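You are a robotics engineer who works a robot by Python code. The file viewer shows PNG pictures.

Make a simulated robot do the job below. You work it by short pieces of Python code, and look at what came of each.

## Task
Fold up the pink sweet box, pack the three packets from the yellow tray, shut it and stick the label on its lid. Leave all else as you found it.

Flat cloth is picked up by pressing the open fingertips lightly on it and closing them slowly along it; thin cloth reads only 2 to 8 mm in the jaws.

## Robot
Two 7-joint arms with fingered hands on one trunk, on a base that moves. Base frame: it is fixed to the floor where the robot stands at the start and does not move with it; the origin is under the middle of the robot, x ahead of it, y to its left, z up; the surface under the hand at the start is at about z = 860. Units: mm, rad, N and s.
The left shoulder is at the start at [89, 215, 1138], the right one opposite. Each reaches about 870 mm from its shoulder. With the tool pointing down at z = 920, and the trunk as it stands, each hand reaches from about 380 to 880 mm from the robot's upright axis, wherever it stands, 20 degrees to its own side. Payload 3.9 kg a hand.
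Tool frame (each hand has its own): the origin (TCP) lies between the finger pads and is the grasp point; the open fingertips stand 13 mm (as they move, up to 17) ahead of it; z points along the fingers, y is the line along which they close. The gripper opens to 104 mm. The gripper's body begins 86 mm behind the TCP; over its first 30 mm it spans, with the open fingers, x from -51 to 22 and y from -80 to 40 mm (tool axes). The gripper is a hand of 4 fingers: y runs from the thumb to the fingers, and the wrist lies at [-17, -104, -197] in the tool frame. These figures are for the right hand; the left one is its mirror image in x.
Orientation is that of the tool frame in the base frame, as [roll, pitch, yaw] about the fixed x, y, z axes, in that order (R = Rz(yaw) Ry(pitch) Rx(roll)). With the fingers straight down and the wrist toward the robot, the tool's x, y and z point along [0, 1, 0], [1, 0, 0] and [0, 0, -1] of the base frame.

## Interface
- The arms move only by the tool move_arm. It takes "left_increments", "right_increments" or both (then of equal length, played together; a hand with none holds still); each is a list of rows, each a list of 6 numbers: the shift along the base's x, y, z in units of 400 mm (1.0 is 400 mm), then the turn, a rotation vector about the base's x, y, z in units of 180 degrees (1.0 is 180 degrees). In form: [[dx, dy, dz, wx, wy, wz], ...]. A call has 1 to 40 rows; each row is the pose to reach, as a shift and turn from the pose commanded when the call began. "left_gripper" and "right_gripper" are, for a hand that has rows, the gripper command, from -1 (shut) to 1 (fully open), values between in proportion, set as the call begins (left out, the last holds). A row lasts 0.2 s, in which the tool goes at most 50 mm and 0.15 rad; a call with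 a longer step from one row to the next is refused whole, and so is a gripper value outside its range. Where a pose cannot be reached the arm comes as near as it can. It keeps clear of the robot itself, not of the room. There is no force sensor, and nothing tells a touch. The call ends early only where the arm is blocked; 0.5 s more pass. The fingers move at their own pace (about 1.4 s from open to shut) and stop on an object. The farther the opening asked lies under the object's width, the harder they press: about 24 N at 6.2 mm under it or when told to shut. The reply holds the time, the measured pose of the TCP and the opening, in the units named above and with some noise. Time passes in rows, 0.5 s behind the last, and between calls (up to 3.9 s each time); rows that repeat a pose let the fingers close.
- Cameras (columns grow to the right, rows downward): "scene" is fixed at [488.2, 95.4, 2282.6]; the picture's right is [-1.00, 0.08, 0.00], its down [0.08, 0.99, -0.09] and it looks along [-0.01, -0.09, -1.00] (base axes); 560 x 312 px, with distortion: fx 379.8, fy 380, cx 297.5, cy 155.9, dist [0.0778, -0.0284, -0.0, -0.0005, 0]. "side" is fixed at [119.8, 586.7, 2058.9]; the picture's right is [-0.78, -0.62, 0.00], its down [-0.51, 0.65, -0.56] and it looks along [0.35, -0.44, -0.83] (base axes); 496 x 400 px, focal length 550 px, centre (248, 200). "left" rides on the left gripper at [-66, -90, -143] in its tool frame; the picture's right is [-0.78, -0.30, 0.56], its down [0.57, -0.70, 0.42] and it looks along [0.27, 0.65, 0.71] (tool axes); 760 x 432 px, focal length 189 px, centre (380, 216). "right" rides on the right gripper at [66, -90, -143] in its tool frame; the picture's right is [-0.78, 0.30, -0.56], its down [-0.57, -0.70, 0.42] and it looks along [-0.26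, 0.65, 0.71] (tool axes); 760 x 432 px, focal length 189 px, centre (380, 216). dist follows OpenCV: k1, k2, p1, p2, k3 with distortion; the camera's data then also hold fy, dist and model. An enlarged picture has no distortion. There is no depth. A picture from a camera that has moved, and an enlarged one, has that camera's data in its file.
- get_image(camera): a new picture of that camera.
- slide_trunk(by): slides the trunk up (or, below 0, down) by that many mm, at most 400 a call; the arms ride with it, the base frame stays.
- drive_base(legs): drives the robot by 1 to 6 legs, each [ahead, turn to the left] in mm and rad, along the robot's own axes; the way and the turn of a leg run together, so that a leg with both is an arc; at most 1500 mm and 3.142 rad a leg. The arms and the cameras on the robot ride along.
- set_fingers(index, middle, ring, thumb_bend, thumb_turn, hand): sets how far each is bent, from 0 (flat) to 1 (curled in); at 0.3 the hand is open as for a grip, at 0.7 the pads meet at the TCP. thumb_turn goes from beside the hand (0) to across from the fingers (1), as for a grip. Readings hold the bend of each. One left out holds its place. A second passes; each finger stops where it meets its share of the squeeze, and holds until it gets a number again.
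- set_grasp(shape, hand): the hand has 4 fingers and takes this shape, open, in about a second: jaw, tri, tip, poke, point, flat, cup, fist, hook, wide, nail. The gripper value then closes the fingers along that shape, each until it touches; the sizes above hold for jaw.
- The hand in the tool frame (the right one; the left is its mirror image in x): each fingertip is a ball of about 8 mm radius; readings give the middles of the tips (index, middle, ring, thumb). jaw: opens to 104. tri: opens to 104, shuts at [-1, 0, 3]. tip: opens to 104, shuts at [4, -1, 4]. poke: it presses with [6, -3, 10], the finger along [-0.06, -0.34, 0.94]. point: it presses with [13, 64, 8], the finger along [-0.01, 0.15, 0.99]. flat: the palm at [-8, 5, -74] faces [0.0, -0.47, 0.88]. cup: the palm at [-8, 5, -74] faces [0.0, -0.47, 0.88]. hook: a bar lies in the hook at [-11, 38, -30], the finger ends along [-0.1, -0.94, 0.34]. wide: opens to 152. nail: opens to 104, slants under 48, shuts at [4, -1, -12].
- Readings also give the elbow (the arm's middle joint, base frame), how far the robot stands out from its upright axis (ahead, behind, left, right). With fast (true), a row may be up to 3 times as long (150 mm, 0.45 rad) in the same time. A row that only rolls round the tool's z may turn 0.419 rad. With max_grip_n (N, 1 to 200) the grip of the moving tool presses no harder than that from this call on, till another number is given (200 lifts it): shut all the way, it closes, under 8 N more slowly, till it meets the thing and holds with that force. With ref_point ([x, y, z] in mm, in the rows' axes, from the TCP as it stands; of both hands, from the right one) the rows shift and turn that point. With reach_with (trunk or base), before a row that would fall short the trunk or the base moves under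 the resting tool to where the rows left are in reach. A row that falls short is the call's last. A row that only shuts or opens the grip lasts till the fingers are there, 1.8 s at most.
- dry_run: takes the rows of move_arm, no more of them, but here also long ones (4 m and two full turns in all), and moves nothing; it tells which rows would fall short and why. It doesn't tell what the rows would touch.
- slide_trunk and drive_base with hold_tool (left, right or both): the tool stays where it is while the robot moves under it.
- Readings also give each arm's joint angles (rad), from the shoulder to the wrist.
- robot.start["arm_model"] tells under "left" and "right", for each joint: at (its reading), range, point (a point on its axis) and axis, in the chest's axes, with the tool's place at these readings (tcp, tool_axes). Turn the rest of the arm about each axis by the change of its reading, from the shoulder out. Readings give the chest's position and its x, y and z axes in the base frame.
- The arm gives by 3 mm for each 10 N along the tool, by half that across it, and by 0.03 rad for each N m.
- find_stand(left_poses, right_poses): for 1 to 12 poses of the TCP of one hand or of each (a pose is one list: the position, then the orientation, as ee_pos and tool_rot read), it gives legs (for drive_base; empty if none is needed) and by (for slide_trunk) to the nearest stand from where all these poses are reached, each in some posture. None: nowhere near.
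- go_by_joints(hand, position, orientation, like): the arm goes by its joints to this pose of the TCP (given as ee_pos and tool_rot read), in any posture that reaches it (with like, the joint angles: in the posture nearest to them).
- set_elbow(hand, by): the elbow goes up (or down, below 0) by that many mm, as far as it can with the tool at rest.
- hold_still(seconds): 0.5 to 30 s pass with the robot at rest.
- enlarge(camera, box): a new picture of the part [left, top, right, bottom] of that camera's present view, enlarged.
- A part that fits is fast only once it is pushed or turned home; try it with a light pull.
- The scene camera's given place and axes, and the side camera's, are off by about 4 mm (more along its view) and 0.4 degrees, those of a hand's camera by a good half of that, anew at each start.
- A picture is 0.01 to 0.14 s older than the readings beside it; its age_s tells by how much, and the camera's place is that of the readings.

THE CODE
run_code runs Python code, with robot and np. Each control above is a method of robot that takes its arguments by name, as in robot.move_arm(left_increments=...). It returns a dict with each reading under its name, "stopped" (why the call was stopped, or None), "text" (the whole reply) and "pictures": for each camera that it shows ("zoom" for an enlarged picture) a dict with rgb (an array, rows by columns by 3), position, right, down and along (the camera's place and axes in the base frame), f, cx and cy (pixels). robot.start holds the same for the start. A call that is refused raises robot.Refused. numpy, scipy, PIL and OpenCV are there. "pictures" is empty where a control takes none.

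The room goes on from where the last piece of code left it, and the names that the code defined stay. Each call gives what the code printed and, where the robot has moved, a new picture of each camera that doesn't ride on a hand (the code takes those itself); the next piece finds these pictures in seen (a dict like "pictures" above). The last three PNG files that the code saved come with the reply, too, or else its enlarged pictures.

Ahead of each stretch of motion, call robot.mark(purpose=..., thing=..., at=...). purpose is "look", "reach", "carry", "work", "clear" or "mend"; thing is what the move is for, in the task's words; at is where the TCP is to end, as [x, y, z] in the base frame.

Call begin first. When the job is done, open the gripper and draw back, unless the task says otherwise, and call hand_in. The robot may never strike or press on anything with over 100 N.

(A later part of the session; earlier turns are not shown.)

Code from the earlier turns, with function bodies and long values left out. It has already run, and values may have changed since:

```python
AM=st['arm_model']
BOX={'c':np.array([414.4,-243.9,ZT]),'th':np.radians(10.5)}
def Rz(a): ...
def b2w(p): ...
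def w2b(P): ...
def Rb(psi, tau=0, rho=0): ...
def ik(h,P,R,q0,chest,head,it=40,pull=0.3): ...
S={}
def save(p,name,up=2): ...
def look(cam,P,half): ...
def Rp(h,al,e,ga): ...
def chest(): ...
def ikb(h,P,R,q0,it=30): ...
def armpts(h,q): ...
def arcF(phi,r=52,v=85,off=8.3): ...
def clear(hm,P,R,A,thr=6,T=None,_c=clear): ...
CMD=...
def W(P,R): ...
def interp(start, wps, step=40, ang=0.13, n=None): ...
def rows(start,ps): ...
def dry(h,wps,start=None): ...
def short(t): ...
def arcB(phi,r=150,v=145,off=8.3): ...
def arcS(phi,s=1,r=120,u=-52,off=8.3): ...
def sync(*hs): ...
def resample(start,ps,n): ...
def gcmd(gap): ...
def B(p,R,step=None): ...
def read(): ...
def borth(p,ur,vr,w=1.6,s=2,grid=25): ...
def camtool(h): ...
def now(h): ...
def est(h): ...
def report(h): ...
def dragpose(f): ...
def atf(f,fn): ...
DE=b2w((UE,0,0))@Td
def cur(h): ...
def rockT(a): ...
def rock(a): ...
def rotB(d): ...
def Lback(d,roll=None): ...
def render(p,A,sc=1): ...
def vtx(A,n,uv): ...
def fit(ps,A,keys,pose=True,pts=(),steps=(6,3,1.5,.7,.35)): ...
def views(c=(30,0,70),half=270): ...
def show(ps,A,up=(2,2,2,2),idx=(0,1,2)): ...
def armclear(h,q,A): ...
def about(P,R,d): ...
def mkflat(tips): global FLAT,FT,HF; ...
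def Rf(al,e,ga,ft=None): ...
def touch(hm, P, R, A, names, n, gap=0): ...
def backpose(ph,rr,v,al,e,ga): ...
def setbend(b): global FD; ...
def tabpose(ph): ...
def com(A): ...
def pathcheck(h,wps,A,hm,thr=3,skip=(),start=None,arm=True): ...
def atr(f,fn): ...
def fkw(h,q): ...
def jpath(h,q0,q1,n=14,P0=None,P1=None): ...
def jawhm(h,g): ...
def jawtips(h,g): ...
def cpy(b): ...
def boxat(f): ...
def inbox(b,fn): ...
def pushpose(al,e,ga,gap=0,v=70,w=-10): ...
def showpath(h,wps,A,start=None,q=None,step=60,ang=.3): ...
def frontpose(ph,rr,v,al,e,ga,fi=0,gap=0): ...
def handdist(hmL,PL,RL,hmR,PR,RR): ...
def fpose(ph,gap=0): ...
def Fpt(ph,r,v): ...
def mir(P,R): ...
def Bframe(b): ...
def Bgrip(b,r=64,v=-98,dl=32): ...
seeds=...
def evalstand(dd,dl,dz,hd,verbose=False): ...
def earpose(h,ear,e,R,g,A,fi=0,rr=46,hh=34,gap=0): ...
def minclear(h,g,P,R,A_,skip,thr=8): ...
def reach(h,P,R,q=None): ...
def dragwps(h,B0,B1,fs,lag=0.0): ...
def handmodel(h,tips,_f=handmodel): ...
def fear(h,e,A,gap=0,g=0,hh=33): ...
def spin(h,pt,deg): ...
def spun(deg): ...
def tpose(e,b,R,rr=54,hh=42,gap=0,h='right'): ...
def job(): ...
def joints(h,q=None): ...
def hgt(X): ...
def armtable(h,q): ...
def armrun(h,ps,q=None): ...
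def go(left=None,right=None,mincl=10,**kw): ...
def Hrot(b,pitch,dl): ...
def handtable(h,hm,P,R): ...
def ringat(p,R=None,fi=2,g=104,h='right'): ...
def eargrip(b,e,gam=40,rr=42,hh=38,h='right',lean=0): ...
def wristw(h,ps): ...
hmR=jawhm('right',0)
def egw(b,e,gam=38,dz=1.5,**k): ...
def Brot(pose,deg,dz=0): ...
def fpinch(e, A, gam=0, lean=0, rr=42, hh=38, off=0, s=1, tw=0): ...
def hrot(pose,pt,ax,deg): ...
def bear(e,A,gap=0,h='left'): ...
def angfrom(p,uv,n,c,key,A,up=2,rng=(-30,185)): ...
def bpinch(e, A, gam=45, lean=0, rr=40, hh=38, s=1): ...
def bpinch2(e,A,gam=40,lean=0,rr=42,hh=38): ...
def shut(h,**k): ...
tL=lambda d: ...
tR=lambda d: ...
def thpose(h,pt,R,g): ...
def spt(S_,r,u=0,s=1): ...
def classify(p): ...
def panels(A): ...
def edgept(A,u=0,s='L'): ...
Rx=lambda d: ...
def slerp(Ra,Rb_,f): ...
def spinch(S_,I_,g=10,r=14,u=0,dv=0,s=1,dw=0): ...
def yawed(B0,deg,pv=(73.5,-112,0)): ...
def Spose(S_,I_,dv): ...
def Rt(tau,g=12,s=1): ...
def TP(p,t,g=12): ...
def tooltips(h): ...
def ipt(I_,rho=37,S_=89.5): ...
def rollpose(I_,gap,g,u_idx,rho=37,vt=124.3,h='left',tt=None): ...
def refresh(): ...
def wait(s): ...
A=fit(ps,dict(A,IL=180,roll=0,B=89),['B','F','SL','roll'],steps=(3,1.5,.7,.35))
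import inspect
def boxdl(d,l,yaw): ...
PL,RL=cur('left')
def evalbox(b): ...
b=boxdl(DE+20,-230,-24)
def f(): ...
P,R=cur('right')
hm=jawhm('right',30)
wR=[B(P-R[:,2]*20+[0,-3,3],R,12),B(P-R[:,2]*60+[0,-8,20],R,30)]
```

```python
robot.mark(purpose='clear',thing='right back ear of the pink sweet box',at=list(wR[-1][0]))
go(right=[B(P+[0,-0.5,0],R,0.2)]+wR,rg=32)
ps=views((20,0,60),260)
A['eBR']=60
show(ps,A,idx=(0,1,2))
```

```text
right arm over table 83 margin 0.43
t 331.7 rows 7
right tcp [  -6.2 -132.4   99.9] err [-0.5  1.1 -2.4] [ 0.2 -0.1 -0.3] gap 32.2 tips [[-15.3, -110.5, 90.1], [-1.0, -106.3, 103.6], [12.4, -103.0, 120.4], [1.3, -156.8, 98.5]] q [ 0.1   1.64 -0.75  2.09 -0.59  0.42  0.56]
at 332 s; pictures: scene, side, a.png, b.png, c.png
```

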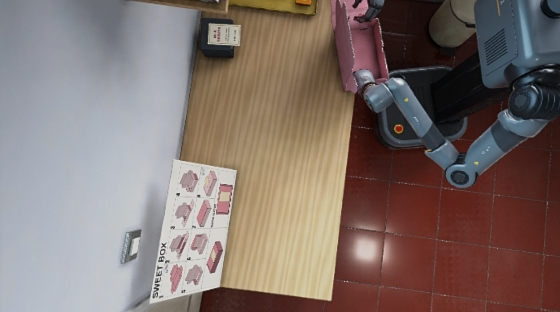

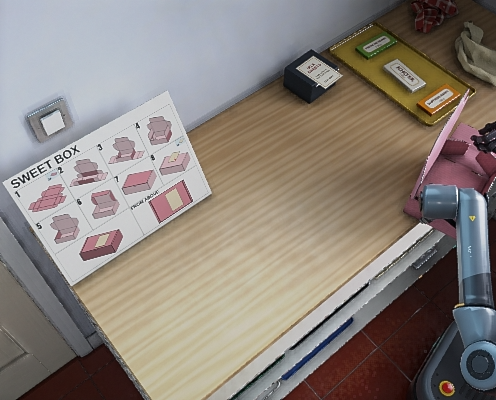

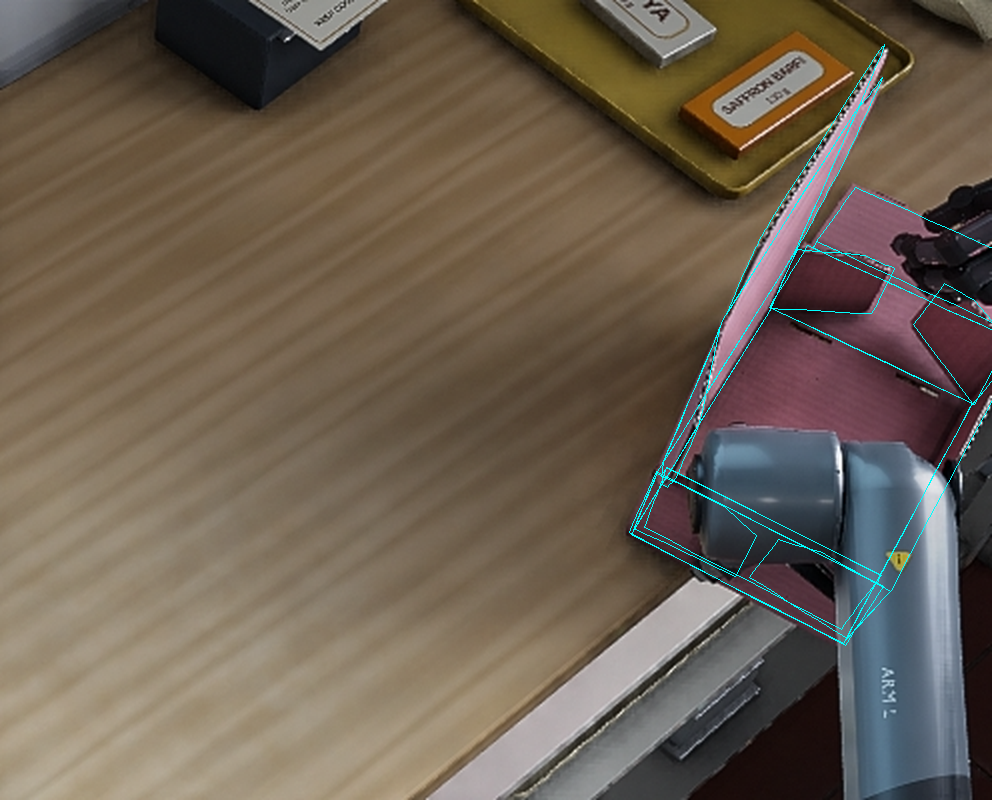

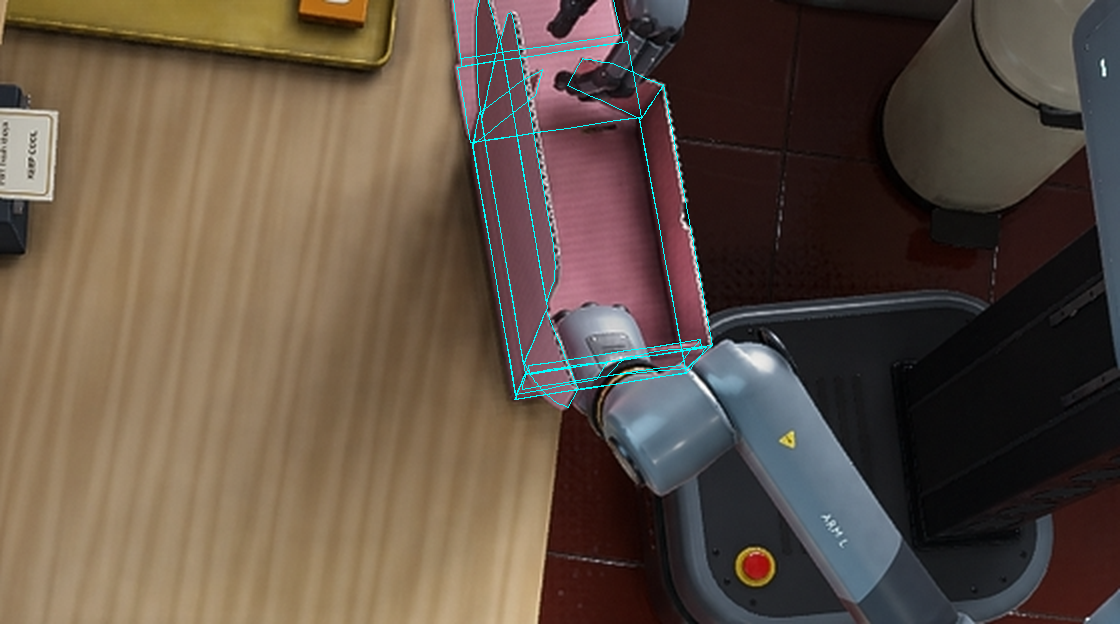

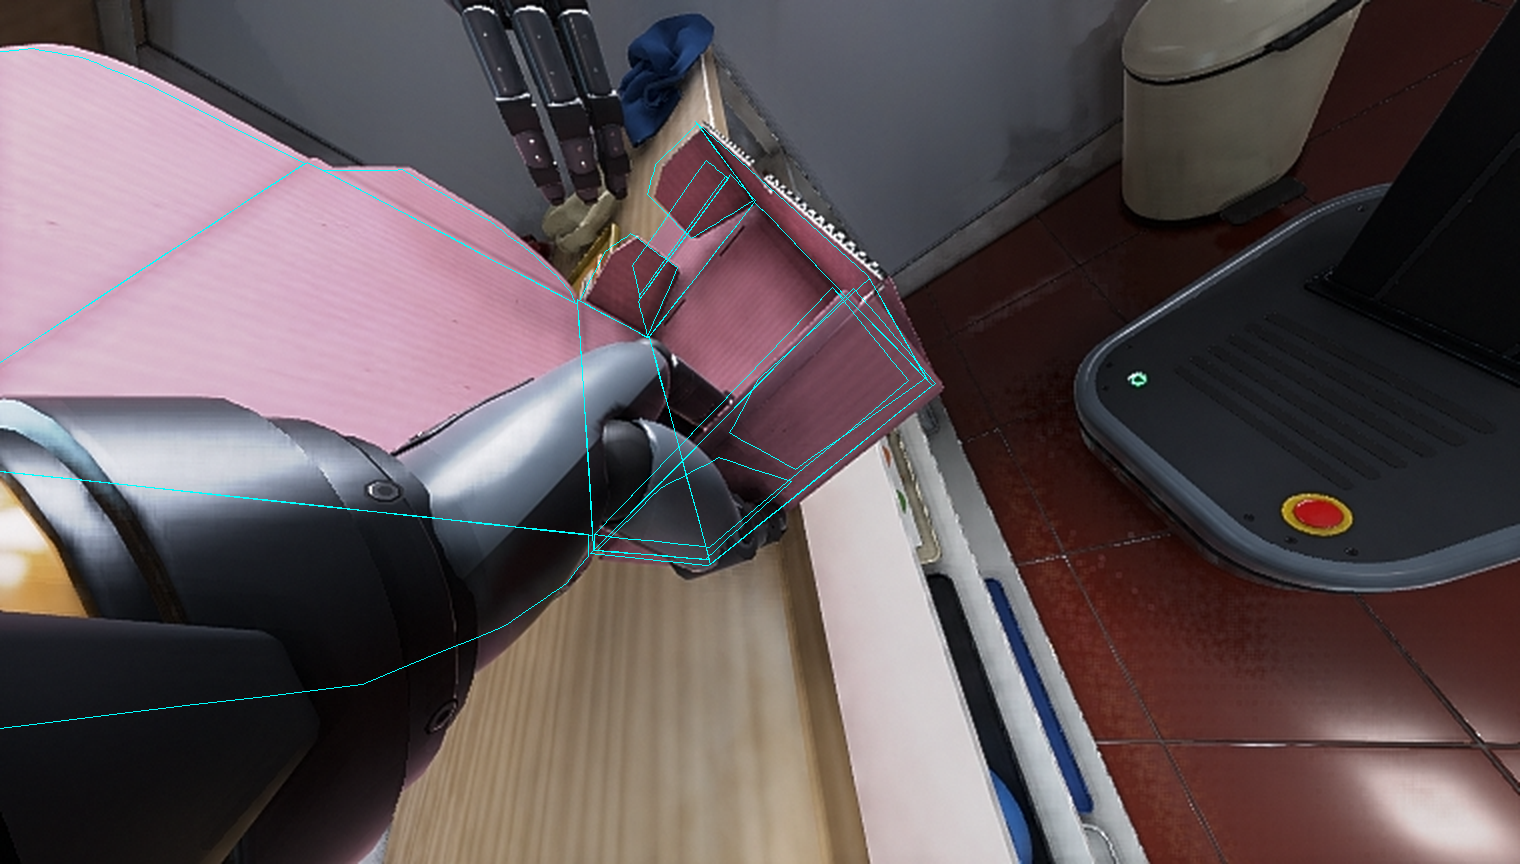

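```python
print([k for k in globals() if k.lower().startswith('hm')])
ps=views((20,0,60),260)
A['eBR']=55;A['eFR']=56
r_=fit(ps,A,['B','F']); print(r_, BOX, A)
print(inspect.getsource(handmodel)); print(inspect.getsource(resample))
```

```text
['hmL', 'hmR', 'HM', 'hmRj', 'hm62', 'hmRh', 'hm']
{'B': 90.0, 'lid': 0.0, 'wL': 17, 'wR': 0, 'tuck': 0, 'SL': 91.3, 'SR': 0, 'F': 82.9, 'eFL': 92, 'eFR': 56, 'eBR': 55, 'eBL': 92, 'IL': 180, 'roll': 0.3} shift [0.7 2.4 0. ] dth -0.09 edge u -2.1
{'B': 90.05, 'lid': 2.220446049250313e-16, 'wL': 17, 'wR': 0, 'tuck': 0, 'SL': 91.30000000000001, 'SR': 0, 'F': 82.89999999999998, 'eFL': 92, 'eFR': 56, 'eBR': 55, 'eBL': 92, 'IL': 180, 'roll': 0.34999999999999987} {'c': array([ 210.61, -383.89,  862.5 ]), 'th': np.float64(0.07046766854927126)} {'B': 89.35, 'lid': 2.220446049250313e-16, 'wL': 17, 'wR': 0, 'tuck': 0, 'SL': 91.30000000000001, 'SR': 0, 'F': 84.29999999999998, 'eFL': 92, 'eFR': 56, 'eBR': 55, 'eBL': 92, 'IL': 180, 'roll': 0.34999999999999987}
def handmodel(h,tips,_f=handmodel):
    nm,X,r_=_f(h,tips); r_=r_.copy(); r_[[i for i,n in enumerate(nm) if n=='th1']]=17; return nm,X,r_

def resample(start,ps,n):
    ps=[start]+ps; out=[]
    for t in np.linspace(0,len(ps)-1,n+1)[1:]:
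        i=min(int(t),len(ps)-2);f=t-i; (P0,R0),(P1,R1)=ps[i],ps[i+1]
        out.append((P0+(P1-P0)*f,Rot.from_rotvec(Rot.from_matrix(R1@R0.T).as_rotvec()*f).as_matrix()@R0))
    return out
at 332 s; pictures: 1359_zoom.png, 1361_zoom.png
```

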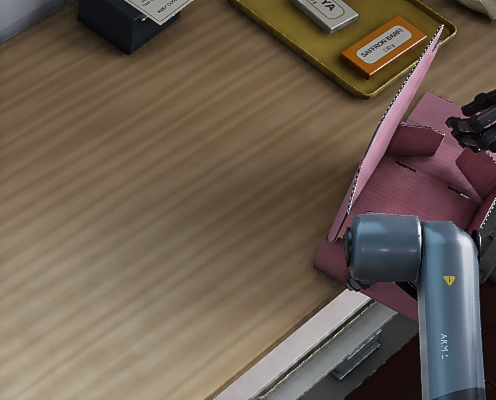

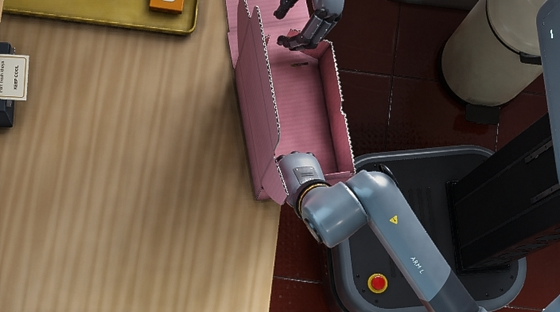

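```python
A=dict(r_); A['roll']=0
for n,x,r in zip(*hmR): print(n,x.round(),r,end=' | ')
print()
B0=cpy(BOX); B1=boxdl(DE+20,-215,-24)
fs=np.linspace(0,1,13)[1:]; fs=fs*fs*(3-2*fs)*0.6+fs*0.4
wL,bs=dragwps('left',B0,B1,fs)
Rpush=Rb(35,62)
pre=inbox(B1,lambda:W(np.array([-118,40,75.]),Rpush))
P0,R0=CMD['right']
wR=[]
for f in fs:
    P=P0+(pre[0]-P0)*f+np.array([-55,-10,35])*np.sin(np.pi*f)
    wR.append((P,slerp(R0,pre[1],f)))
qR=np.array(S['right_joint angles']);qL=np.array(S['left_joint angles']); ch,hd=chest()
for (P,R),(PL_,RL_),b in zip(wR,wL,bs):
    qR,e,m,el=ik('right',P,R,qR,ch,hd,it=20); qL,eL,mL,_=ik('left',PL_,RL_,qL,ch,hd,it=20)
    c=inbox(b,lambda:(clear(jawhm('right',32),w2b(P),Rz(-BOX['th'])@R,A,25),armclear('right',qR,A),w2b(P).round()))
    print(c,round(e),round(m,2),qR.round(2),round(mL,2),handdist(jawhm('left',5),PL_,RL_,jawhm('right',32),P,R))
```

```text
index1 [ 13.  31. -80.] 11.0 | index1 [ 13.  30. -75.] 11.0 | index1 [ 12.  29. -69.] 11.0 | index1 [ 12.  29. -64.] 11.0 | index1 [ 12.  28. -59.] 11.0 | index1 [ 11.  27. -53.] 11.0 | index1 [ 11.  26. -48.] 11.0 | index1 [ 10.  25. -43.] 11.0 | index1 [ 10.  25. -38.] 11.0 | index2 [ 10.  25. -38.] 9.5 | index2 [ 10.  23. -33.] 9.5 | index2 [  9.  22. -29.] 9.5 | index2 [  9.  21. -25.] 9.5 | index2 [  9.  19. -21.] 9.5 | index2 [  9.  18. -17.] 9.5 | index2 [  8.  17. -13.] 9.5 | index3 [  8.  17. -13.] 7.6 | index3 [  8.  15. -10.] 7.6 | index3 [ 8. 13. -6.] 7.6 | index3 [ 8. 11. -3.] 7.6 | index3 [ 7. 10.  1.] 7.6 | index3 [7. 8. 4.] 7.6 | middle1 [-11.  34. -84.] 11.0 | middle1 [-11.  33. -79.] 11.0 | middle1 [-11.  32. -74.] 11.0 | middle1 [-11.  31. -69.] 11.0 | middle1 [-11.  30. -64.] 11.0 | middle1 [-11.  29. -60.] 11.0 | middle1 [-11.  27. -55.] 11.0 | middle1 [-11.  26. -50.] 11.0 |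 middle1 [-11.  25. -45.] 11.0 | middle1 [-11.  24. -40.] 11.0 | middle2 [-11.  24. -40.] 9.5 | middle2 [-11.  23. -36.] 9.5 | middle2 [-11.  21. -31.] 9.5 | middle2 [-11.  20. -27.] 9.5 | middle2 [-11.  18. -22.] 9.5 | middle2 [-11.  17. -18.] 9.5 | middle2 [-11.  15. -13.] 9.5 | middle3 [-11.  15. -13.] 7.6 | middle3 [-11.  14. -11.] 7.6 | middle3 [-11.  13.  -8.] 7.6 | middle3 [-11.  12.  -5.] 7.6 | middle3 [-11.  10.  -2.] 7.6 | middle3 [-11.   9.   1.] 7.6 | middle3 [-11.   8.   4.] 7.6 | ring1 [-35.  31. -81.] 11.0 | ring1 [-35.  31. -76.] 11.0 | ring1 [-34.  30. -70.] 11.0 | ring1 [-34.  30. -65.] 11.0 | ring1 [-34.  30. -60.] 11.0 | ring1 [-33.  30. -54.] 11.0 | ring1 [-33.  29. -49.] 11.0 | ring1 [-33.  29. -43.] 11.0 | ring1 [-33.  29. -38.] 11.0 | ring2 [-33.  29. -38.] 9.5 | ring2 [-32.  27. -34.] 9.5 | ring2 [-32.  26. -30.] 9.5 | ring2 [-32.  24. -27.] 9.5 | ring2 [-32.  23. -23.] 9.5 | ring2 [-31.  21. -19.] 9.5 | ring2 [-31.  20. -15.] 9.5 | ring3 [-31.  20. -15.] 7.6 | ring3 [-31.  18. -12.] 7.6 | ring3 [-31.  16. -10.] 7.6 | ring3 [-31.  14.  -7.] 7.6 | ring3 [-30.  12.  -5.] 7.6 | ring3 [-30.  10.  -2.] 7.6 | ring3 [-30.   8.   0.] 7.6 | th1 [  5. -32. -88.] 17.0 | th1 [  5. -31. -82.] 17.0 | th1 [  4. -29. -76.] 17.0 | th1 [  4. -28. -70.] 17.0 | th1 [  4. -26. -65.] 17.0 | th1 [  3. -25. -59.] 17.0 | th1 [  3. -23. -53.] 17.0 | th1 [  3. -22. -47.] 17.0 | th2 [  3. -22. -47.] 10.5 | th2 [  2. -20. -42.] 10.5 | th2 [  2. -19. -38.] 10.5 | th2 [  2. -18. -33.] 10.5 | th2 [  2. -17. -29.] 10.5 | th2 [  1. -16. -24.] 10.5 | th2 [  1. -15. -20.] 10.5 | th3 [  1. -15. -20.] 8.3 | th3 [  1. -14. -16.] 8.3 | th3 [  1. -13. -12.] 8.3 | th3 [  1. -12.  -8.] 8.3 | th3 [  0. -11.  -5.] 8.3 | th3 [  0. -10.  -1.] 8.3 | th3 [-0. -9.  3.] 8.3 | palm [   6.  -40. -113.]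 17.0 | palm [   6.  -33. -110.] 17.0 | palm [   6.  -26. -107.] 17.0 | palm [   6.  -19. -104.] 17.0 | palm [   6.  -12. -101.] 17.0 | palm [  6.  -4. -98.] 17.0 | palm [  6.   3. -95.] 17.0 | palm [  6.  10. -92.] 17.0 | palm [  6.  17. -89.] 17.0 | palm [  6.  24. -86.] 17.0 | palm [ -14.  -40. -113.] 17.0 | palm [ -14.  -33. -110.] 17.0 | palm [ -14.  -26. -107.] 17.0 | palm [ -14.  -19. -104.] 17.0 | palm [ -14.  -12. -101.] 17.0 | palm [-14.  -4. -98.] 17.0 | palm [-14.   3. -95.] 17.0 | palm [-14.  10. -92.] 17.0 | palm [-14.  17. -89.] 17.0 | palm [-14.  24. -86.] 17.0 | palm [ -34.  -40. -113.] 17.0 | palm [ -34.  -33. -110.] 17.0 | palm [ -34.  -26. -107.] 17.0 | palm [ -34.  -19. -104.] 17.0 | palm [ -34.  -12. -101.] 17.0 | palm [-34.  -4. -98.] 17.0 | palm [-34.   3. -95.] 17.0 | palm [-34.  10. -92.] 17.0 | palm [-34.  17. -89.] 17.0 | palm [-34.  24. -86.] 17.0 | ring [ -17.  -62. -141.] 39.0 | ring [ -17.  -72. -155.] 39.0 | ring [ -17.  -83. -169.] 39.0 | ring [ -17.  -94. -183.] 39.0 | ring [ -17. -104. -197.] 39.0 | cam [  68.  -92. -148.] 21.0 | cam [  70.  -96. -155.] 21.0 | cam [  73.  -99. -162.] 21.0 | brk [  10.  -80. -155.] 9.0 | brk [  14.  -81. -155.] 9.0 | brk [  19.  -82. -155.] 9.0 | brk [  23.  -83. -156.] 9.0 | brk [  27.  -85. -156.] 9.0 | brk [  31.  -86. -156.] 9.0 | brk [  36.  -87. -156.] 9.0 | brk [  40.  -88. -156.] 9.0 | brk [  44.  -89. -157.] 9.0 | brk [  49.  -90. -157.] 9.0 | brk [  53.  -91. -157.] 9.0 | brk [  57.  -93. -157.] 9.0 | brk [  61.  -94. -158.] 9.0 | brk [  66.  -95. -158.] 9.0 | brk [  70.  -96. -158.] 9.0 | wrist [ -17. -104. -197.] 46.0 | 
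({}, 182.0, array([ -15., -126.,  106.])) 0 0.36 [-0.01  1.63 -0.67  2.15 -0.53  0.36  0.53] 0.47 (150, 'middle1', 'ring2')
({}, 180.0, array([ -27., -113.,  111.])) 0 0.29 [-0.19  1.58 -0.54  2.23 -0.48  0.27  0.49] 0.49 (145, 'middle1', 'ring2')
({}, 177.0, array([-43., -98., 117.])) 0 0.22 [-0.34  1.45 -0.45  2.3  -0.53  0.19  0.51] 0.52 (139, 'palm', 'middle2')
({}, 171.0, array([-61., -82., 122.])) 0 0.17 [-0.44  1.26 -0.44  2.35 -0.67  0.11  0.58] 0.55 (131, 'index1', 'index3')
({}, 166.0, array([-77., -66., 125.])) 0 0.15 [-0.51  1.03 -0.51  2.36 -0.83  0.05  0.62] 0.6 (125, 'index1', 'index3')
({}, 164.0, array([-91., -49., 124.])) 0 0.18 [-0.6   0.73 -0.58  2.33 -0.98  0.05  0.6 ] 0.65 (120, 'index1', 'index3')
({}, 167.0, array([-100.,  -32.,  119.])) 0 0.27 [-0.74  0.37 -0.65  2.25 -1.04  0.15  0.45] 0.7 (113, 'index1', 'index3')
({}, 163.0, array([-107.,  -14.,  110.])) 0 0.28 [-0.87  0.07 -0.75  2.14 -0.88  0.23  0.11] 0.76 (106, 'index1', 'middle3')
({}, 160.0, array([-110.,    3.,  100.])) 0 0.23 [-0.92 -0.08 -0.86  2.04 -0.51  0.27 -0.31] 0.81 (96, 'index1', 'middle3')
({}, 162.0, array([-113.,   19.,   90.])) 0 0.24 [-0.89 -0.16 -0.93  1.96 -0.08  0.33 -0.71] 0.78 (88, 'index1', 'middle3')
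({}, 167.0, array([-116.,   31.,   81.])) 0 0.24 [-0.79 -0.16 -0.97  1.91  0.35  0.42 -1.03] 0.77 (84, 'index1', 'middle3')
({'middle3-F': 22.9, 'ring3-F': 20.6}, 172.0, array([-118.,   40.,   75.])) 0 0.29 [-0.64 -0.11 -1.01  1.87  0.7   0.55 -1.26] 0.76 (82, 'index1', 'middle3')
at 332 s; pictures: none, as the robot has not moved
```

```python
hmR0=jawhm('right',0); hmL0=jawhm('left',5)
PL,RL=inbox(B1,lambda:(w2b(wL[-1][0]),Rz(-BOX['th'])@wL[-1][1]))
A90=dict(A,F=90)
def f():
    for psi in(45,60,75):
      for tau in(25,40):
        for rho in(0,-20):
            R=Rb(psi,tau,rho)
            P,_=thpose('right',(-48,109,79.5),R,0)
            q,e,m,el=ikb('right',P,R,np.array([0.34,0.38,-1.06,1.87,-0.17,-0.64,0.71]))
            P2=touch(hmR0,np.array([-85,50,50.]),R,A90,['F'],np.array([-1.,0,0]))
            q2,e2,m2,el=ikb('right',P2,R,q)
            print(psi,tau,rho,'z',R[:,2].round(2),'|',handdist(hmL0,PL,RL,hmR0,P,R),clear(hmR0,P,R,A90,3),round(m,2),q.round(1),'\n      F:',P2.round(),clear(hmR0,P2,R,A90,3),round(m2,2),q2.round(1))
inbox(B1,f)
```

```text
45 25 0 z [ 0.3   0.3  -0.91] | (-14, 'palm', 'ring2') {'th3-SL': 1.4, 'th3-stL': 0.5, 'th3-IL': 0.9} 0.48 [ 0.3  0.1 -1.1  1.7 -0.6 -1.1  1. ] 
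      F: [-113.   50.   50.] {'ring2-F': 0.0, 'ring3-F': 1.9} 0.63 [ 0.1  0.2 -1.2  1.9 -0.8 -1.1  1.1]
45 25 -20 z [ 0.52  0.08 -0.85] | (-7, 'palm', 'ring2') {'th3-SL': 1.4, 'th3-stL': 0.5, 'th3-IL': 0.9} 0.42 [ 0.4  0.  -1.2  1.6 -0.7 -1.3  0.9] 
      F: [-106.   50.   50.] {'ring3-F': 0.0} 0.55 [ 0.2  0.1 -1.3  1.8 -0.8 -1.3  0.9]
45 40 0 z [ 0.45  0.45 -0.77] | (-8, 'palm', 'ring2') {'th3-SL': 1.4, 'th3-stL': 0.5, 'th3-IL': 0.9} 0.46 [ 0.1  0.1 -1.   1.6 -1.  -0.8  1.2] 
      F: [-108.   50.   50.] {'ring2-F': 0.0, 'ring3-F': 0.4} 0.64 [-0.1  0.2 -1.1  1.8 -1.3 -0.8  1.4]
45 40 -20 z [ 0.64  0.27 -0.72] | (-1, 'palm', 'ring3') {'th3-SL': 1.4, 'th3-stL': 0.5, 'th3-IL': 0.9} 0.46 [ 0.2  0.1 -1.1  1.6 -1.1 -0.9  1. ] 
      F: [-105.   50.   50.] {'ring3-F': 0.1} 0.63 [ 0.1  0.2 -1.3  1.7 -1.2 -1.   1.1]
60 25 0 z [ 0.21  0.37 -0.91] | (-16, 'palm', 'ring2') {'th3-SL': 1.4, 'th3-stL': 0.5, 'th3-IL': 0.9} 0.63 [ 0.4  0.2 -1.1  1.8 -0.3 -0.9  0.8] 
      F: [-116.   50.   50.] {'ring2-F': 0.0, 'ring3-F': 1.9} 0.54 [ 0.1  0.3 -1.2  2.  -0.5 -0.9  0.9]
60 25 -20 z [ 0.48  0.21 -0.85] | (-6, 'palm', 'ring2') {'th3-SL': 1.4, 'th3-stL': 0.5, 'th3-IL': 0.9} 0.56 [ 0.4  0.2 -1.2  1.7 -0.5 -1.   0.7] 
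      F: [-109.   50.   50.] {'ring3-F': 0.0} 0.62 [ 0.2  0.3 -1.3  1.9 -0.7 -1.1  0.8]
60 40 0 z [ 0.32  0.56 -0.77] | (-12, 'palm', 'ring2') {'th3-SL': 1.4, 'th3-stL': 0.5, 'th3-IL': 0.9} 0.56 [ 0.1  0.2 -1.   1.7 -0.7 -0.5  0.9] 
      F: [-112.   50.   50.] {'ring2-F': 0.0, 'ring3-F': 0.5} 0.66 [-0.2  0.3 -1.   1.8 -1.1 -0.4  1.1]
60 40 -20 z [ 0.55  0.43 -0.72] | (-2, 'palm', 'ring3') {'th3-SL': 1.4, 'th3-stL': 0.5, 'th3-IL': 0.9} 0.58 [ 0.2  0.2 -1.1  1.7 -0.9 -0.7  0.8] 
      F: [-108.   50.   50.] {'ring3-F': 0.0} 0.7 [-0.   0.3 -1.1  1.8 -1.2 -0.6  1. ]
75 25 0 z [ 0.11  0.41 -0.91] | (-16, 'palm', 'ring2') {'th3-SL': 1.4, 'th3-stL': 0.5, 'th3-IL': 0.9} 0.66 [ 0.5  0.4 -1.1  1.9  0.1 -0.7  0.7] 
      F: [-116.   50.   50.] {'ring2-F': 0.0, 'ring3-F': 1.7} 0.48 [ 0.2  0.5 -1.2  2.  -0.2 -0.7  0.7]
75 25 -20 z [ 0.41  0.33 -0.85] | (-4, 'palm', 'ring2') {'th3-SL': 1.4, 'th3-stL': 0.5, 'th3-IL': 0.9} 0.69 [ 0.5  0.3 -1.2  1.8 -0.3 -0.8  0.6] 
      F: [-110.   50.   50.] {'ring3-F': 0.0} 0.53 [ 0.3  0.4 -1.3  2.  -0.5 -0.8  0.6]
75 40 0 z [ 0.17  0.62 -0.77] | (-13, 'palm', 'ring2') {'th3-SL': 1.4, 'th3-stL': 0.5, 'th3-IL': 0.9} 0.73 [ 0.3  0.3 -1.   1.8 -0.3 -0.4  0.7] 
      F: [-114.   50.   50.] {'ring2-F': 0.0, 'ring3-F': 0.5} 0.6 [-0.   0.4 -1.   1.9 -0.5 -0.3  0.7]
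75 40 -20 z [ 0.42  0.55 -0.72] | (-2, 'palm', 'ring3') {'th3-SL': 1.4, 'th3-stL': 0.5, 'th3-IL': 0.9} 0.72 [ 0.3  0.3 -1.1  1.8 -0.6 -0.4  0.6] 
      F: [-109.   50.   50.] {'ring3-F': 0.0} 0.64 [-0.1  0.4 -1.   1.9 -0.9 -0.3  0.7]
at 332 s; pictures: none, as the robot has not moved
```

```python
B1=boxdl(DE+28,-235,-27)
wL,bs=dragwps('left',B0,B1,fs)
def f():
    for psi in(15,30,45):
      for tau in(30,45):
        for rho in(0,-20,-35):
            R=Rb(psi,tau,rho)
            t=jawtips('right',0)@R.T; lo=t[:,2].argmin()
            P=np.array([-54,109,79.5])-t[lo]
            q,e,m,el=ikb('right',P,R,np.array([0.34,0.38,-1.06,1.87,-0.17,-0.64,0.71]))
            P2=touch(hmR0,np.array([-85,60,50.]),R,A90,['F'],np.array([-1.,0,0]))
            q2,e2,m2,el=ikb('right',P2,R,q)
            print(psi,tau,rho,(t[:,2]-t[lo,2]).round(),'|',handdist(hmL0,PL,RL,hmR0,P,R),round(m,2),q.round(1),'F:',clear(hmR0,P2,R,A90,1),round(m2,2),q2[5].round(1))
inbox(B1,f)
```

```text
15 30 0 [ 8.  8. 11.  0.] | (5, 'palm', 'ring2') 0.25 [ 0.3 -0.1 -1.1  1.4 -0.9 -1.5  1.4] F: {'ring2-F': 0.0} 0.33 -1.5
15 30 -20 [ 5. 11. 21.  0.] | (8, 'palm', 'ring2') 0.16 [ 0.5 -0.2 -1.2  1.2 -0.9 -1.7  1.2] F: {'ring3-F': 0.1} 0.22 -1.6
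15 30 -35 [ 2. 13. 26.  0.] | (0, 'cam', 'index1') 0.09 [ 0.6 -0.3 -1.2  1.  -0.8 -1.8  1.1] F: {'ring3-F': 0.0} 0.14 -1.7
15 45 0 [11. 11. 14.  0.] | (12, 'index1', 'ring3') 0.24 [ 0.2 -0.2 -1.1  1.3 -1.3 -1.4  1.6] F: {'ring3-F': 0.0} 0.35 -1.4
15 45 -20 [ 8. 14. 24.  0.] | (13, 'palm', 'ring3') 0.2 [ 0.3 -0.2 -1.2  1.2 -1.2 -1.5  1.3] F: {'ring3-F': 0.0} 0.28 -1.5
15 45 -35 [ 5. 16. 29.  0.] | (15, 'palm', 'ring3') 0.16 [ 0.4 -0.2 -1.2  1.1 -1.1 -1.6  1.1] F: {'middle3-F': 0.2, 'ring3-F': 0.0} 0.24 -1.6
30 30 0 [ 8.  8. 11.  0.] | (-2, 'palm', 'ring2') 0.38 [ 0.2 -0.  -1.1  1.6 -0.9 -1.2  1.3] F: {'ring2-F': 0.0} 0.49 -1.3
30 30 -20 [ 5. 11. 21.  0.] | (4, 'palm', 'ring2') 0.3 [ 0.4 -0.1 -1.2  1.4 -0.9 -1.4  1. ] F: {'ring3-F': 0.0} 0.39 -1.4
30 30 -35 [ 2. 13. 26.  0.] | (8, 'palm', 'ring3') 0.24 [ 0.5 -0.2 -1.2  1.3 -0.9 -1.5  0.9] F: {'ring3-F': 0.1} 0.31 -1.5
30 45 0 [11. 11. 14.  0.] | (6, 'palm', 'ring3') 0.37 [ 0.1 -0.  -1.1  1.5 -1.3 -1.   1.5] F: {'ring3-F': 0.0} 0.51 -1.1
30 45 -20 [ 8. 14. 24.  0.] | (9, 'palm', 'ring3') 0.35 [ 0.2 -0.1 -1.1  1.4 -1.3 -1.2  1.2] F: {'ring3-F': 0.0} 0.47 -1.3
30 45 -35 [ 5. 16. 29.  0.] | (12, 'palm', 'ring3') 0.33 [ 0.3 -0.1 -1.2  1.3 -1.2 -1.3  1. ] F: {'ring3-F': 0.0} 0.43 -1.3
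45 30 0 [ 8.  8. 11.  0.] | (-7, 'palm', 'ring2') 0.49 [ 0.2  0.1 -1.   1.7 -0.7 -1.   1.1] F: {'ring2-F': 0.0} 0.62 -1.0
45 30 -20 [ 5. 11. 21.  0.] | (2, 'palm', 'ring2') 0.45 [ 0.3  0.  -1.1  1.6 -0.8 -1.2  0.9] F: {'ring3-F': 0.0} 0.56 -1.2
45 30 -35 [ 2. 13. 26.  0.] | (6, 'palm', 'ring3') 0.4 [ 0.4 -0.  -1.2  1.5 -0.9 -1.3  0.8] F: {'ring3-F': 0.1} 0.5 -1.3
45 45 0 [11. 11. 14.  0.] | (0, 'palm', 'ring2') 0.45 [ 0.   0.1 -1.   1.6 -1.3 -0.7  1.4] F: {'ring2-F': 0.7, 'ring3-F': 0.0} 0.63 -0.8
45 45 -20 [ 8. 14. 24.  0.] | (5, 'palm', 'ring3') 0.48 [ 0.1  0.1 -1.1  1.6 -1.2 -0.9  1.1] F: {'ring3-F': 0.0} 0.62 -0.9
45 45 -35 [ 5. 16. 29.  0.] | (9, 'palm', 'ring3') 0.48 [ 0.2  0.1 -1.2  1.5 -1.2 -1.   0.9] F: {'ring3-F': 0.0} 0.61 -1.0
at 332 s; pictures: none, as the robot has not moved
```

```python
Rpush=Rb(32,48,-15)
pre=inbox(B1,lambda:W(np.array([-130,45,66.]),Rpush))
P0,R0=CMD['right']
wR=[(P0+(pre[0]-P0)*f+np.array([-25,-5,35])*np.sin(np.pi*f),slerp(R0,pre[1],f)) for f in fs]
wL=[(P+np.array([0,0,1.0*np.sin(np.pi*min(1,f))]),R) for (P,R),f in zip(wL,fs)]
qR=np.array(S['right_joint angles']);qL=np.array(S['left_joint angles']); ch,hd=chest()
for (P,R),(PL_,RL_),b in zip(wR,wL,bs):
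    qR,e,m,el=ik('right',P,R,qR,ch,hd,it=20); qL,eL,mL,_=ik('left',PL_,RL_,qL,ch,hd,it=20)
    c=inbox(b,lambda:(clear(jawhm('right',20),w2b(P),Rz(-BOX['th'])@R,A,25),armclear('right',qR,A),w2b(P).round()))
    print(c,round(e),round(m,2),qR.round(2),round(mL,2),handdist(jawhm('left',5),PL_,RL_,jawhm('right',32),P,R))
print(short(dry('right',wR)),short(dry('left',wL)))
```

```text
({}, 177.0, array([ -10., -125.,  106.])) 0 0.37 [ 0.03  1.63 -0.7   2.15 -0.57  0.34  0.58] 0.47 (148, 'middle1', 'ring2')
({}, 175.0, array([ -17., -110.,  110.])) 0 0.3 [-0.06  1.59 -0.64  2.22 -0.57  0.22  0.6 ] 0.49 (138, 'middle1', 'ring2')
({}, 167.0, array([-26., -92., 115.])) 0 0.22 [-0.14  1.51 -0.62  2.29 -0.64  0.08  0.68] 0.53 (126, 'index1', 'index2')
({}, 156.0, array([-38., -72., 119.])) 0 0.16 [-0.13  1.42 -0.7   2.35 -0.76 -0.1   0.8 ] 0.57 (112, 'index1', 'index2')
({}, 147.0, array([-51., -52., 121.])) 0 0.12 [-0.06  1.31 -0.87  2.39 -0.84 -0.33  0.86] 0.62 (98, 'index1', 'index3')
({}, 143.0, array([-64., -33., 119.])) 0 0.14 [-0.04  1.1  -1.01  2.38 -0.92 -0.54  0.84] 0.68 (88, 'index1', 'index3')
({'th3-F': 24.8}, 146.0, array([-78., -15., 113.])) 0 0.22 [-0.08  0.86 -1.08  2.29 -1.05 -0.69  0.85] 0.74 (80, 'index1', 'index3')
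({'th3-F': 16.9}, 153.0, array([-90.,   3., 104.])) 0 0.35 [-0.11  0.63 -1.13  2.16 -1.21 -0.79  0.93] 0.81 (77, 'index1', 'middle3')
({'th3-F': 18.3}, 164.0, array([-103.,   17.,   93.])) 0 0.51 [-0.12  0.45 -1.17  2.01 -1.35 -0.89  1.06] 0.79 (76, 'index1', 'middle3')
({'index3-F': 24.9, 'middle3-F': 23.0}, 176.0, array([-114.,   30.,   82.])) 0 0.66 [-0.1   0.3  -1.2   1.85 -1.45 -1.    1.18] 0.77 (79, 'index1', 'middle3')
({'middle3-F': 21.9, 'ring3-F': 22.6}, 185.0, array([-123.,   39.,   73.])) 0 0.59 [-0.08  0.19 -1.22  1.72 -1.51 -1.09  1.29] 0.75 (84, 'index1', 'ring3')
({'middle3-F': 24.7, 'ring3-F': 21.6}, 190.0, array([-130.,   45.,   66.])) 0 0.51 [-0.06  0.11 -1.23  1.62 -1.53 -1.16  1.36] 0.74 (88, 'index1', 'ring3')
every row is in reach every row is in reach
at 332 s; pictures: scene, side
```

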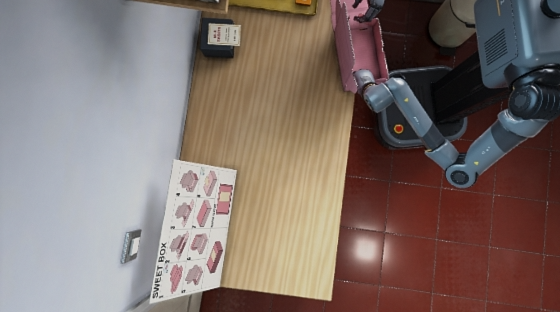

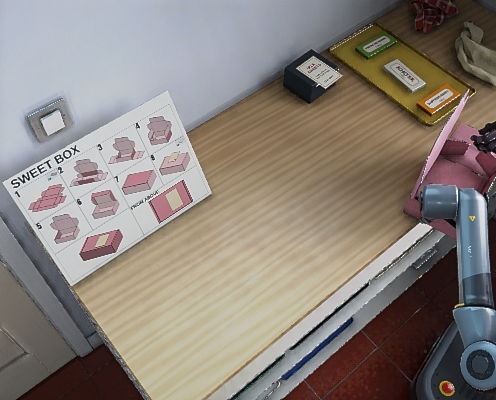

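```python
fs=np.linspace(0,1,19)[1:]; fs=fs*fs*(3-2*fs)*0.6+fs*0.4
wL,bs=dragwps('left',B0,B1,fs)
wL=[(P+np.array([0,0,1.0*np.sin(np.pi*min(1,f))]),R) for (P,R),f in zip(wL,fs)]
wR=[(P0+(pre[0]-P0)*f+np.array([-30,-5,42])*np.sin(np.pi*f),slerp(R0,pre[1],f)) for f in fs]
robot.mark(purpose='carry',thing='pink sweet box (further onto the table)',at=list(wL[-1][0]))
go(left=wL,right=wR,rg=0,ang=0.149)
BOX.update(cpy(B1))
ps=views((20,0,60),260)
A2=fit(ps,A,['B','F','roll']); 
show(ps,A2,idx=(0,2,3))
```

```text
left arm over table 139 margin 0.46
right arm over table 236 margin 0.09
t 335.9 rows 18
left tcp [124.2 175.4  18. ] err [-2.   1.7  0.2] [-0.3  0.2  0.2] gap 12.7 tips [[112.1, 169.7, 13.3], [128.4, 160.4, 17.6], [143.8, 150.5, 23.8], [129.6, 182.4, 17.4]] q [ 0.69  0.64 -0.71  1.5   1.49 -1.4  -1.45]
right tcp [-38.3 191.4  65.5] err [-1.7 -1.7 -0.5] [ 0.4  0.2 -0.2] gap 0.1 tips [[-32.1, 199.6, 65.0], [-33.4, 181.2, 68.8], [-34.9, 163.2, 75.4], [-37.2, 189.6, 63.6]] q [-0.28  0.02 -1.09  1.62 -1.76 -0.96  1.38]
{'B': 90.0, 'lid': 0.0, 'wL': 17, 'wR': 0, 'tuck': 0, 'SL': 91.3, 'SR': 0, 'F': 84.4, 'eFL': 92, 'eFR': 56, 'eBR': 55, 'eBL': 92, 'IL': 180, 'roll': 0.3} shift [ 4.5 -2.9  0. ] dth 4.01 edge u -31.6
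at 336 s; pictures: scene, side, a.png, b.png, c.png
```

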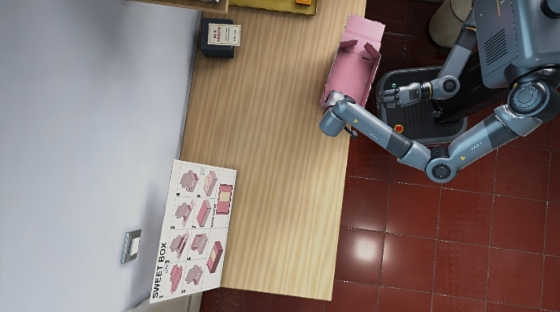

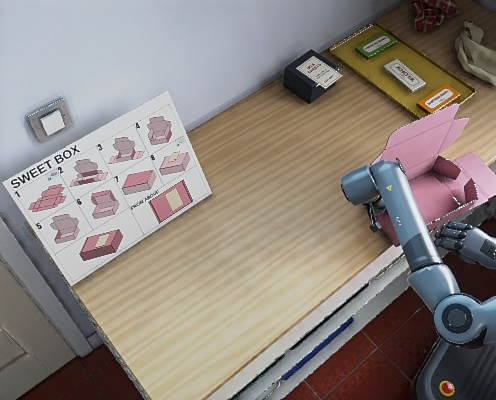

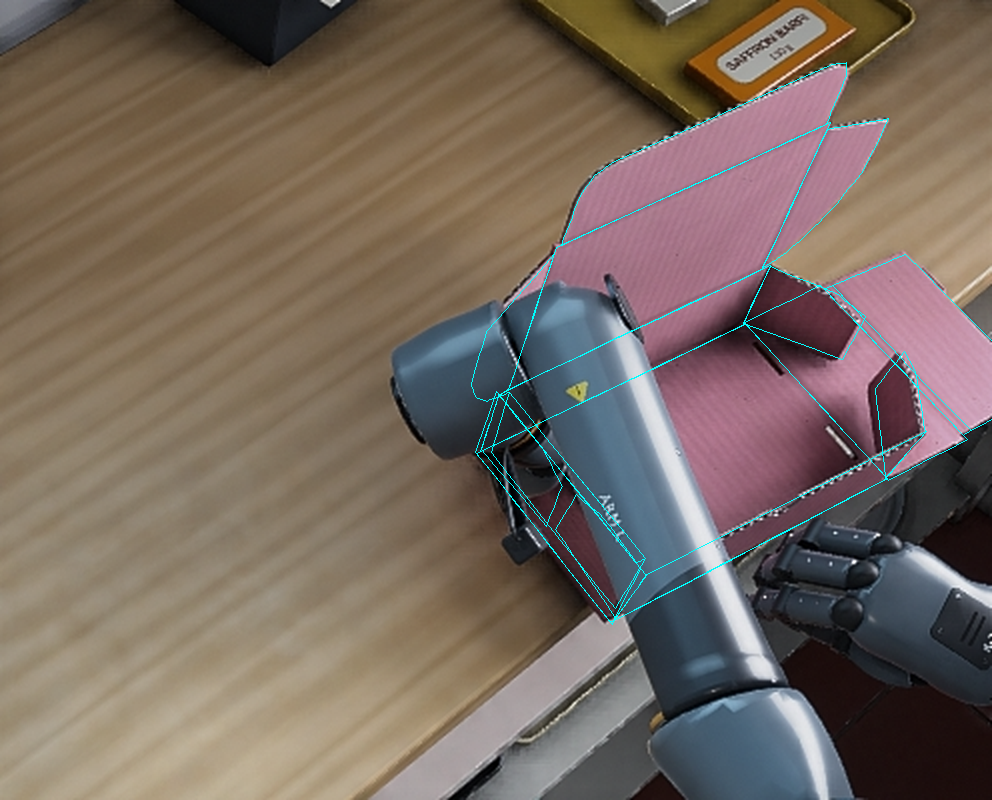

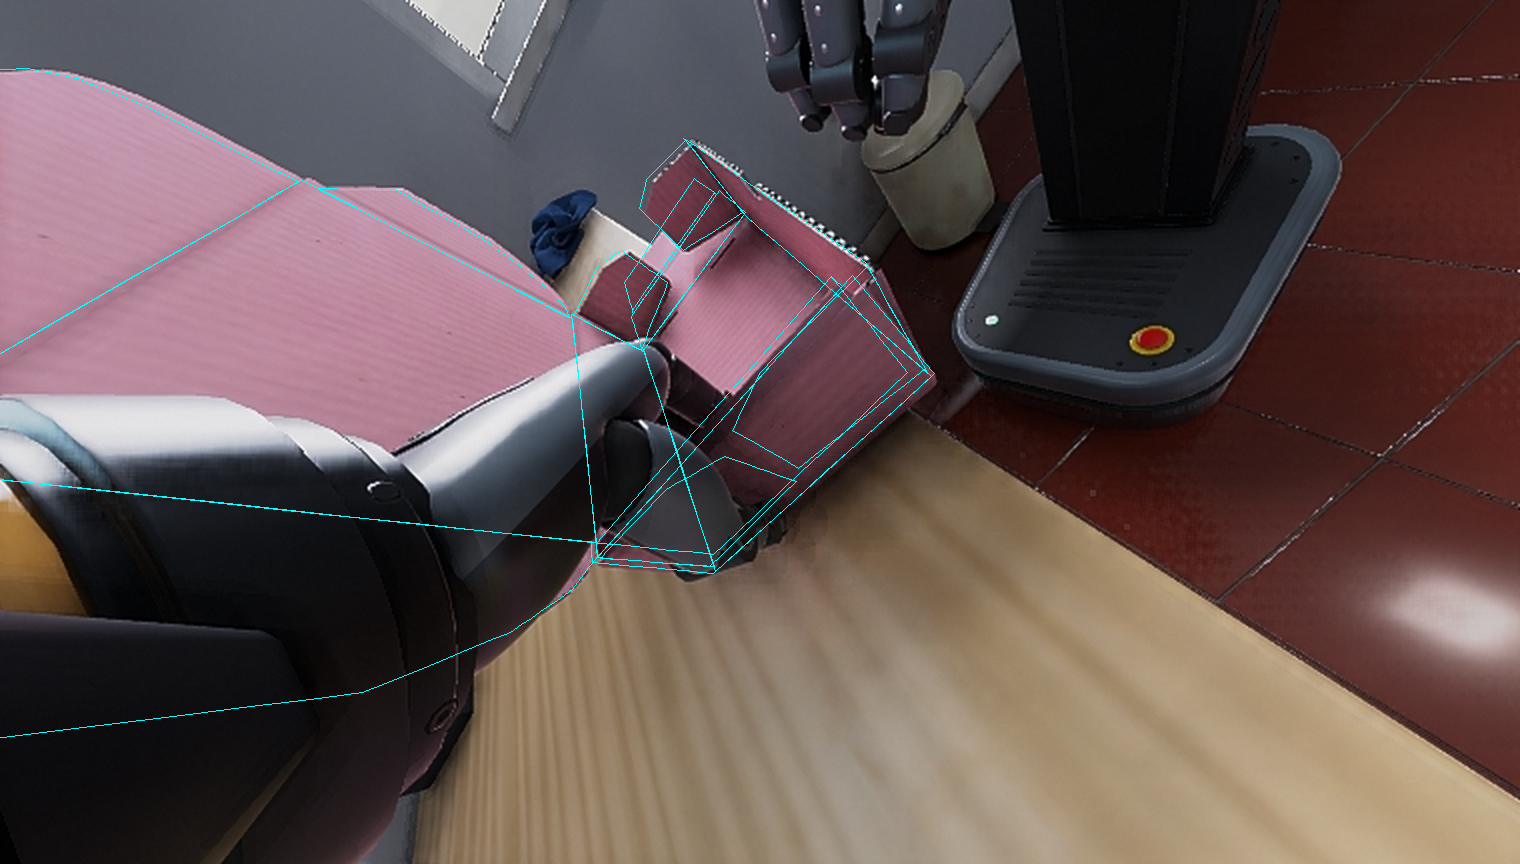

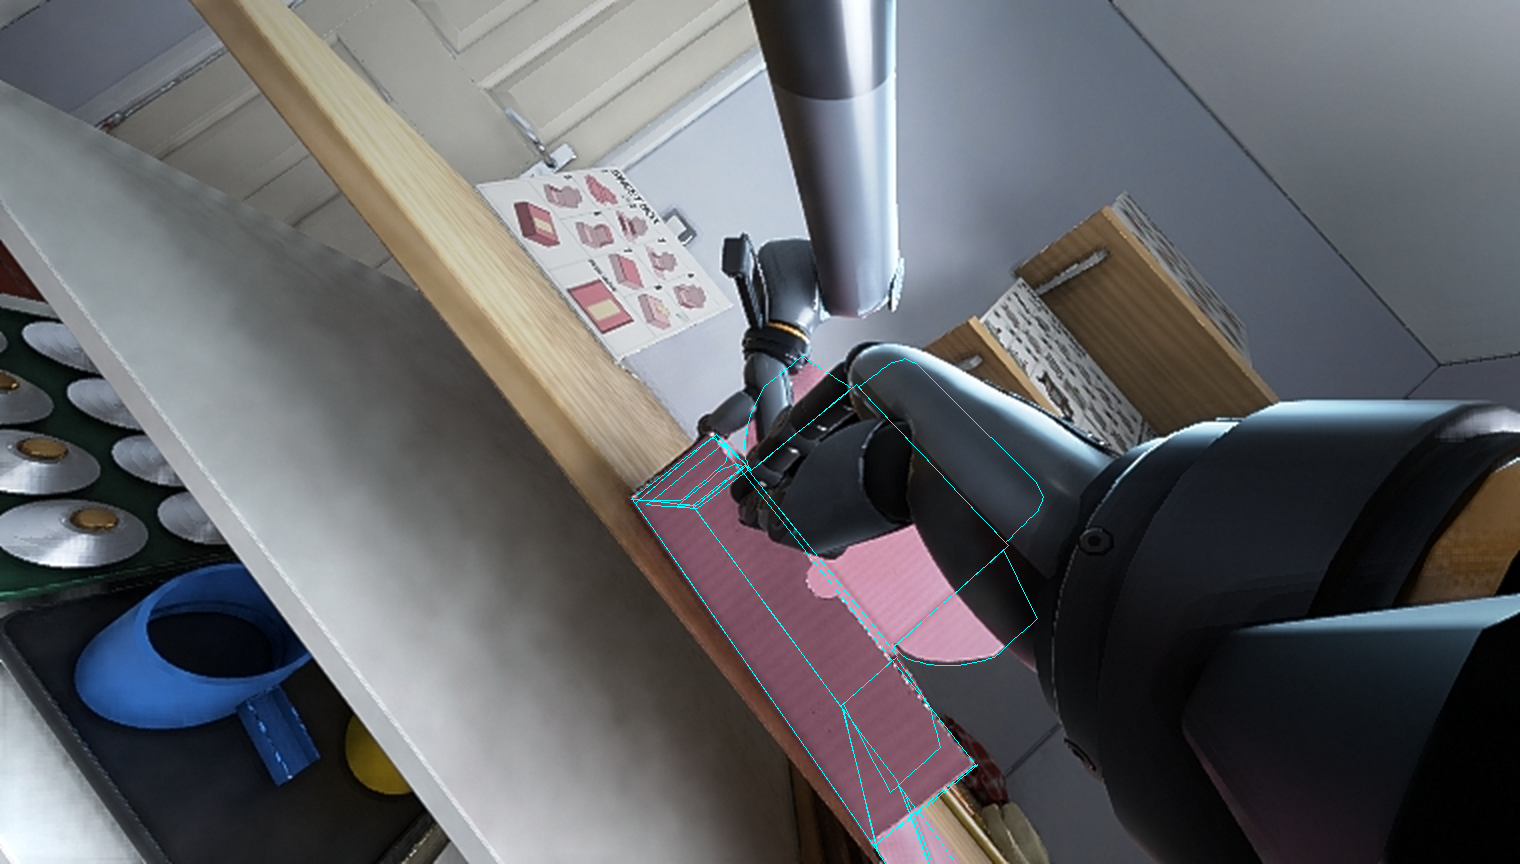

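```python
A=dict(A2); A['roll']=0
report('left'); report('right')
R=cur('right')[1]
tt=tooltips('right'); hmR0=handmodel('right',tt)
def Fp(F,v=86,w=56):
    P=np.array([-90,v,w])-R@tt[2]*[0,1,1]
    return touch(hmR0,P,R,dict(A,F=F),['F'],np.array([-1.,0,0]))
for F in(84,90,92): 
    P=Fp(F); print(P.round(1),(P+tt@R.T).round(1).tolist(),clear(hmR0,P,R,dict(A,F=F),4))
print(short(dry('right',[B(Fp(84),R),B(Fp(92),R)])))
p=look('left',b2w((-60,100,50)),45); save(p,'a.png',1.5)
```

```text
left tcp [ 20.4 114.5  18. ] err [-2.6  0.6  0.2] [-0.4  0.   0.2] gap 12.7 tips [[12.2, 104.0, 13.3], [30.9, 103.1, 17.6], [49.2, 101.3, 23.7], [22.0, 123.2, 17.4]] q [ 0.69  0.64 -0.71  1.5   1.49 -1.4  -1.45]
right tcp [-131.6   54.9   65.4] err [-0.7 -2.3 -0.6] [ 0.2  0.4 -0.2] gap 0.1 tips [[-129.8, 65.1, 65.0], [-122.6, 48.0, 68.7], [-115.8, 31.4, 75.4], [-129.8, 53.8, 63.6]] q [-0.28  0.02 -1.09  1.62 -1.76 -0.96  1.38]
[-103.5  109.5   45.9] [[-101.8, 119.6, 45.4], [-94.6, 102.6, 49.3], [-87.8, 86.0, 56.0], [-101.8, 108.3, 44.0]] {'ring3-F': 0.0}
[-97.7 109.5  45.9] [[-95.9, 119.6, 45.4], [-88.7, 102.6, 49.3], [-81.9, 86.0, 56.0], [-95.9, 108.3, 44.0]] {'ring3-F': 0.0}
[-95.8 109.5  45.9] [[-94.0, 119.6, 45.4], [-86.8, 102.6, 49.3], [-80.0, 86.0, 56.0], [-94.0, 108.3, 44.0]] {'ring3-F': 0.0}
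every row is in reach
at 339 s; pictures: scene, side, a.png
```

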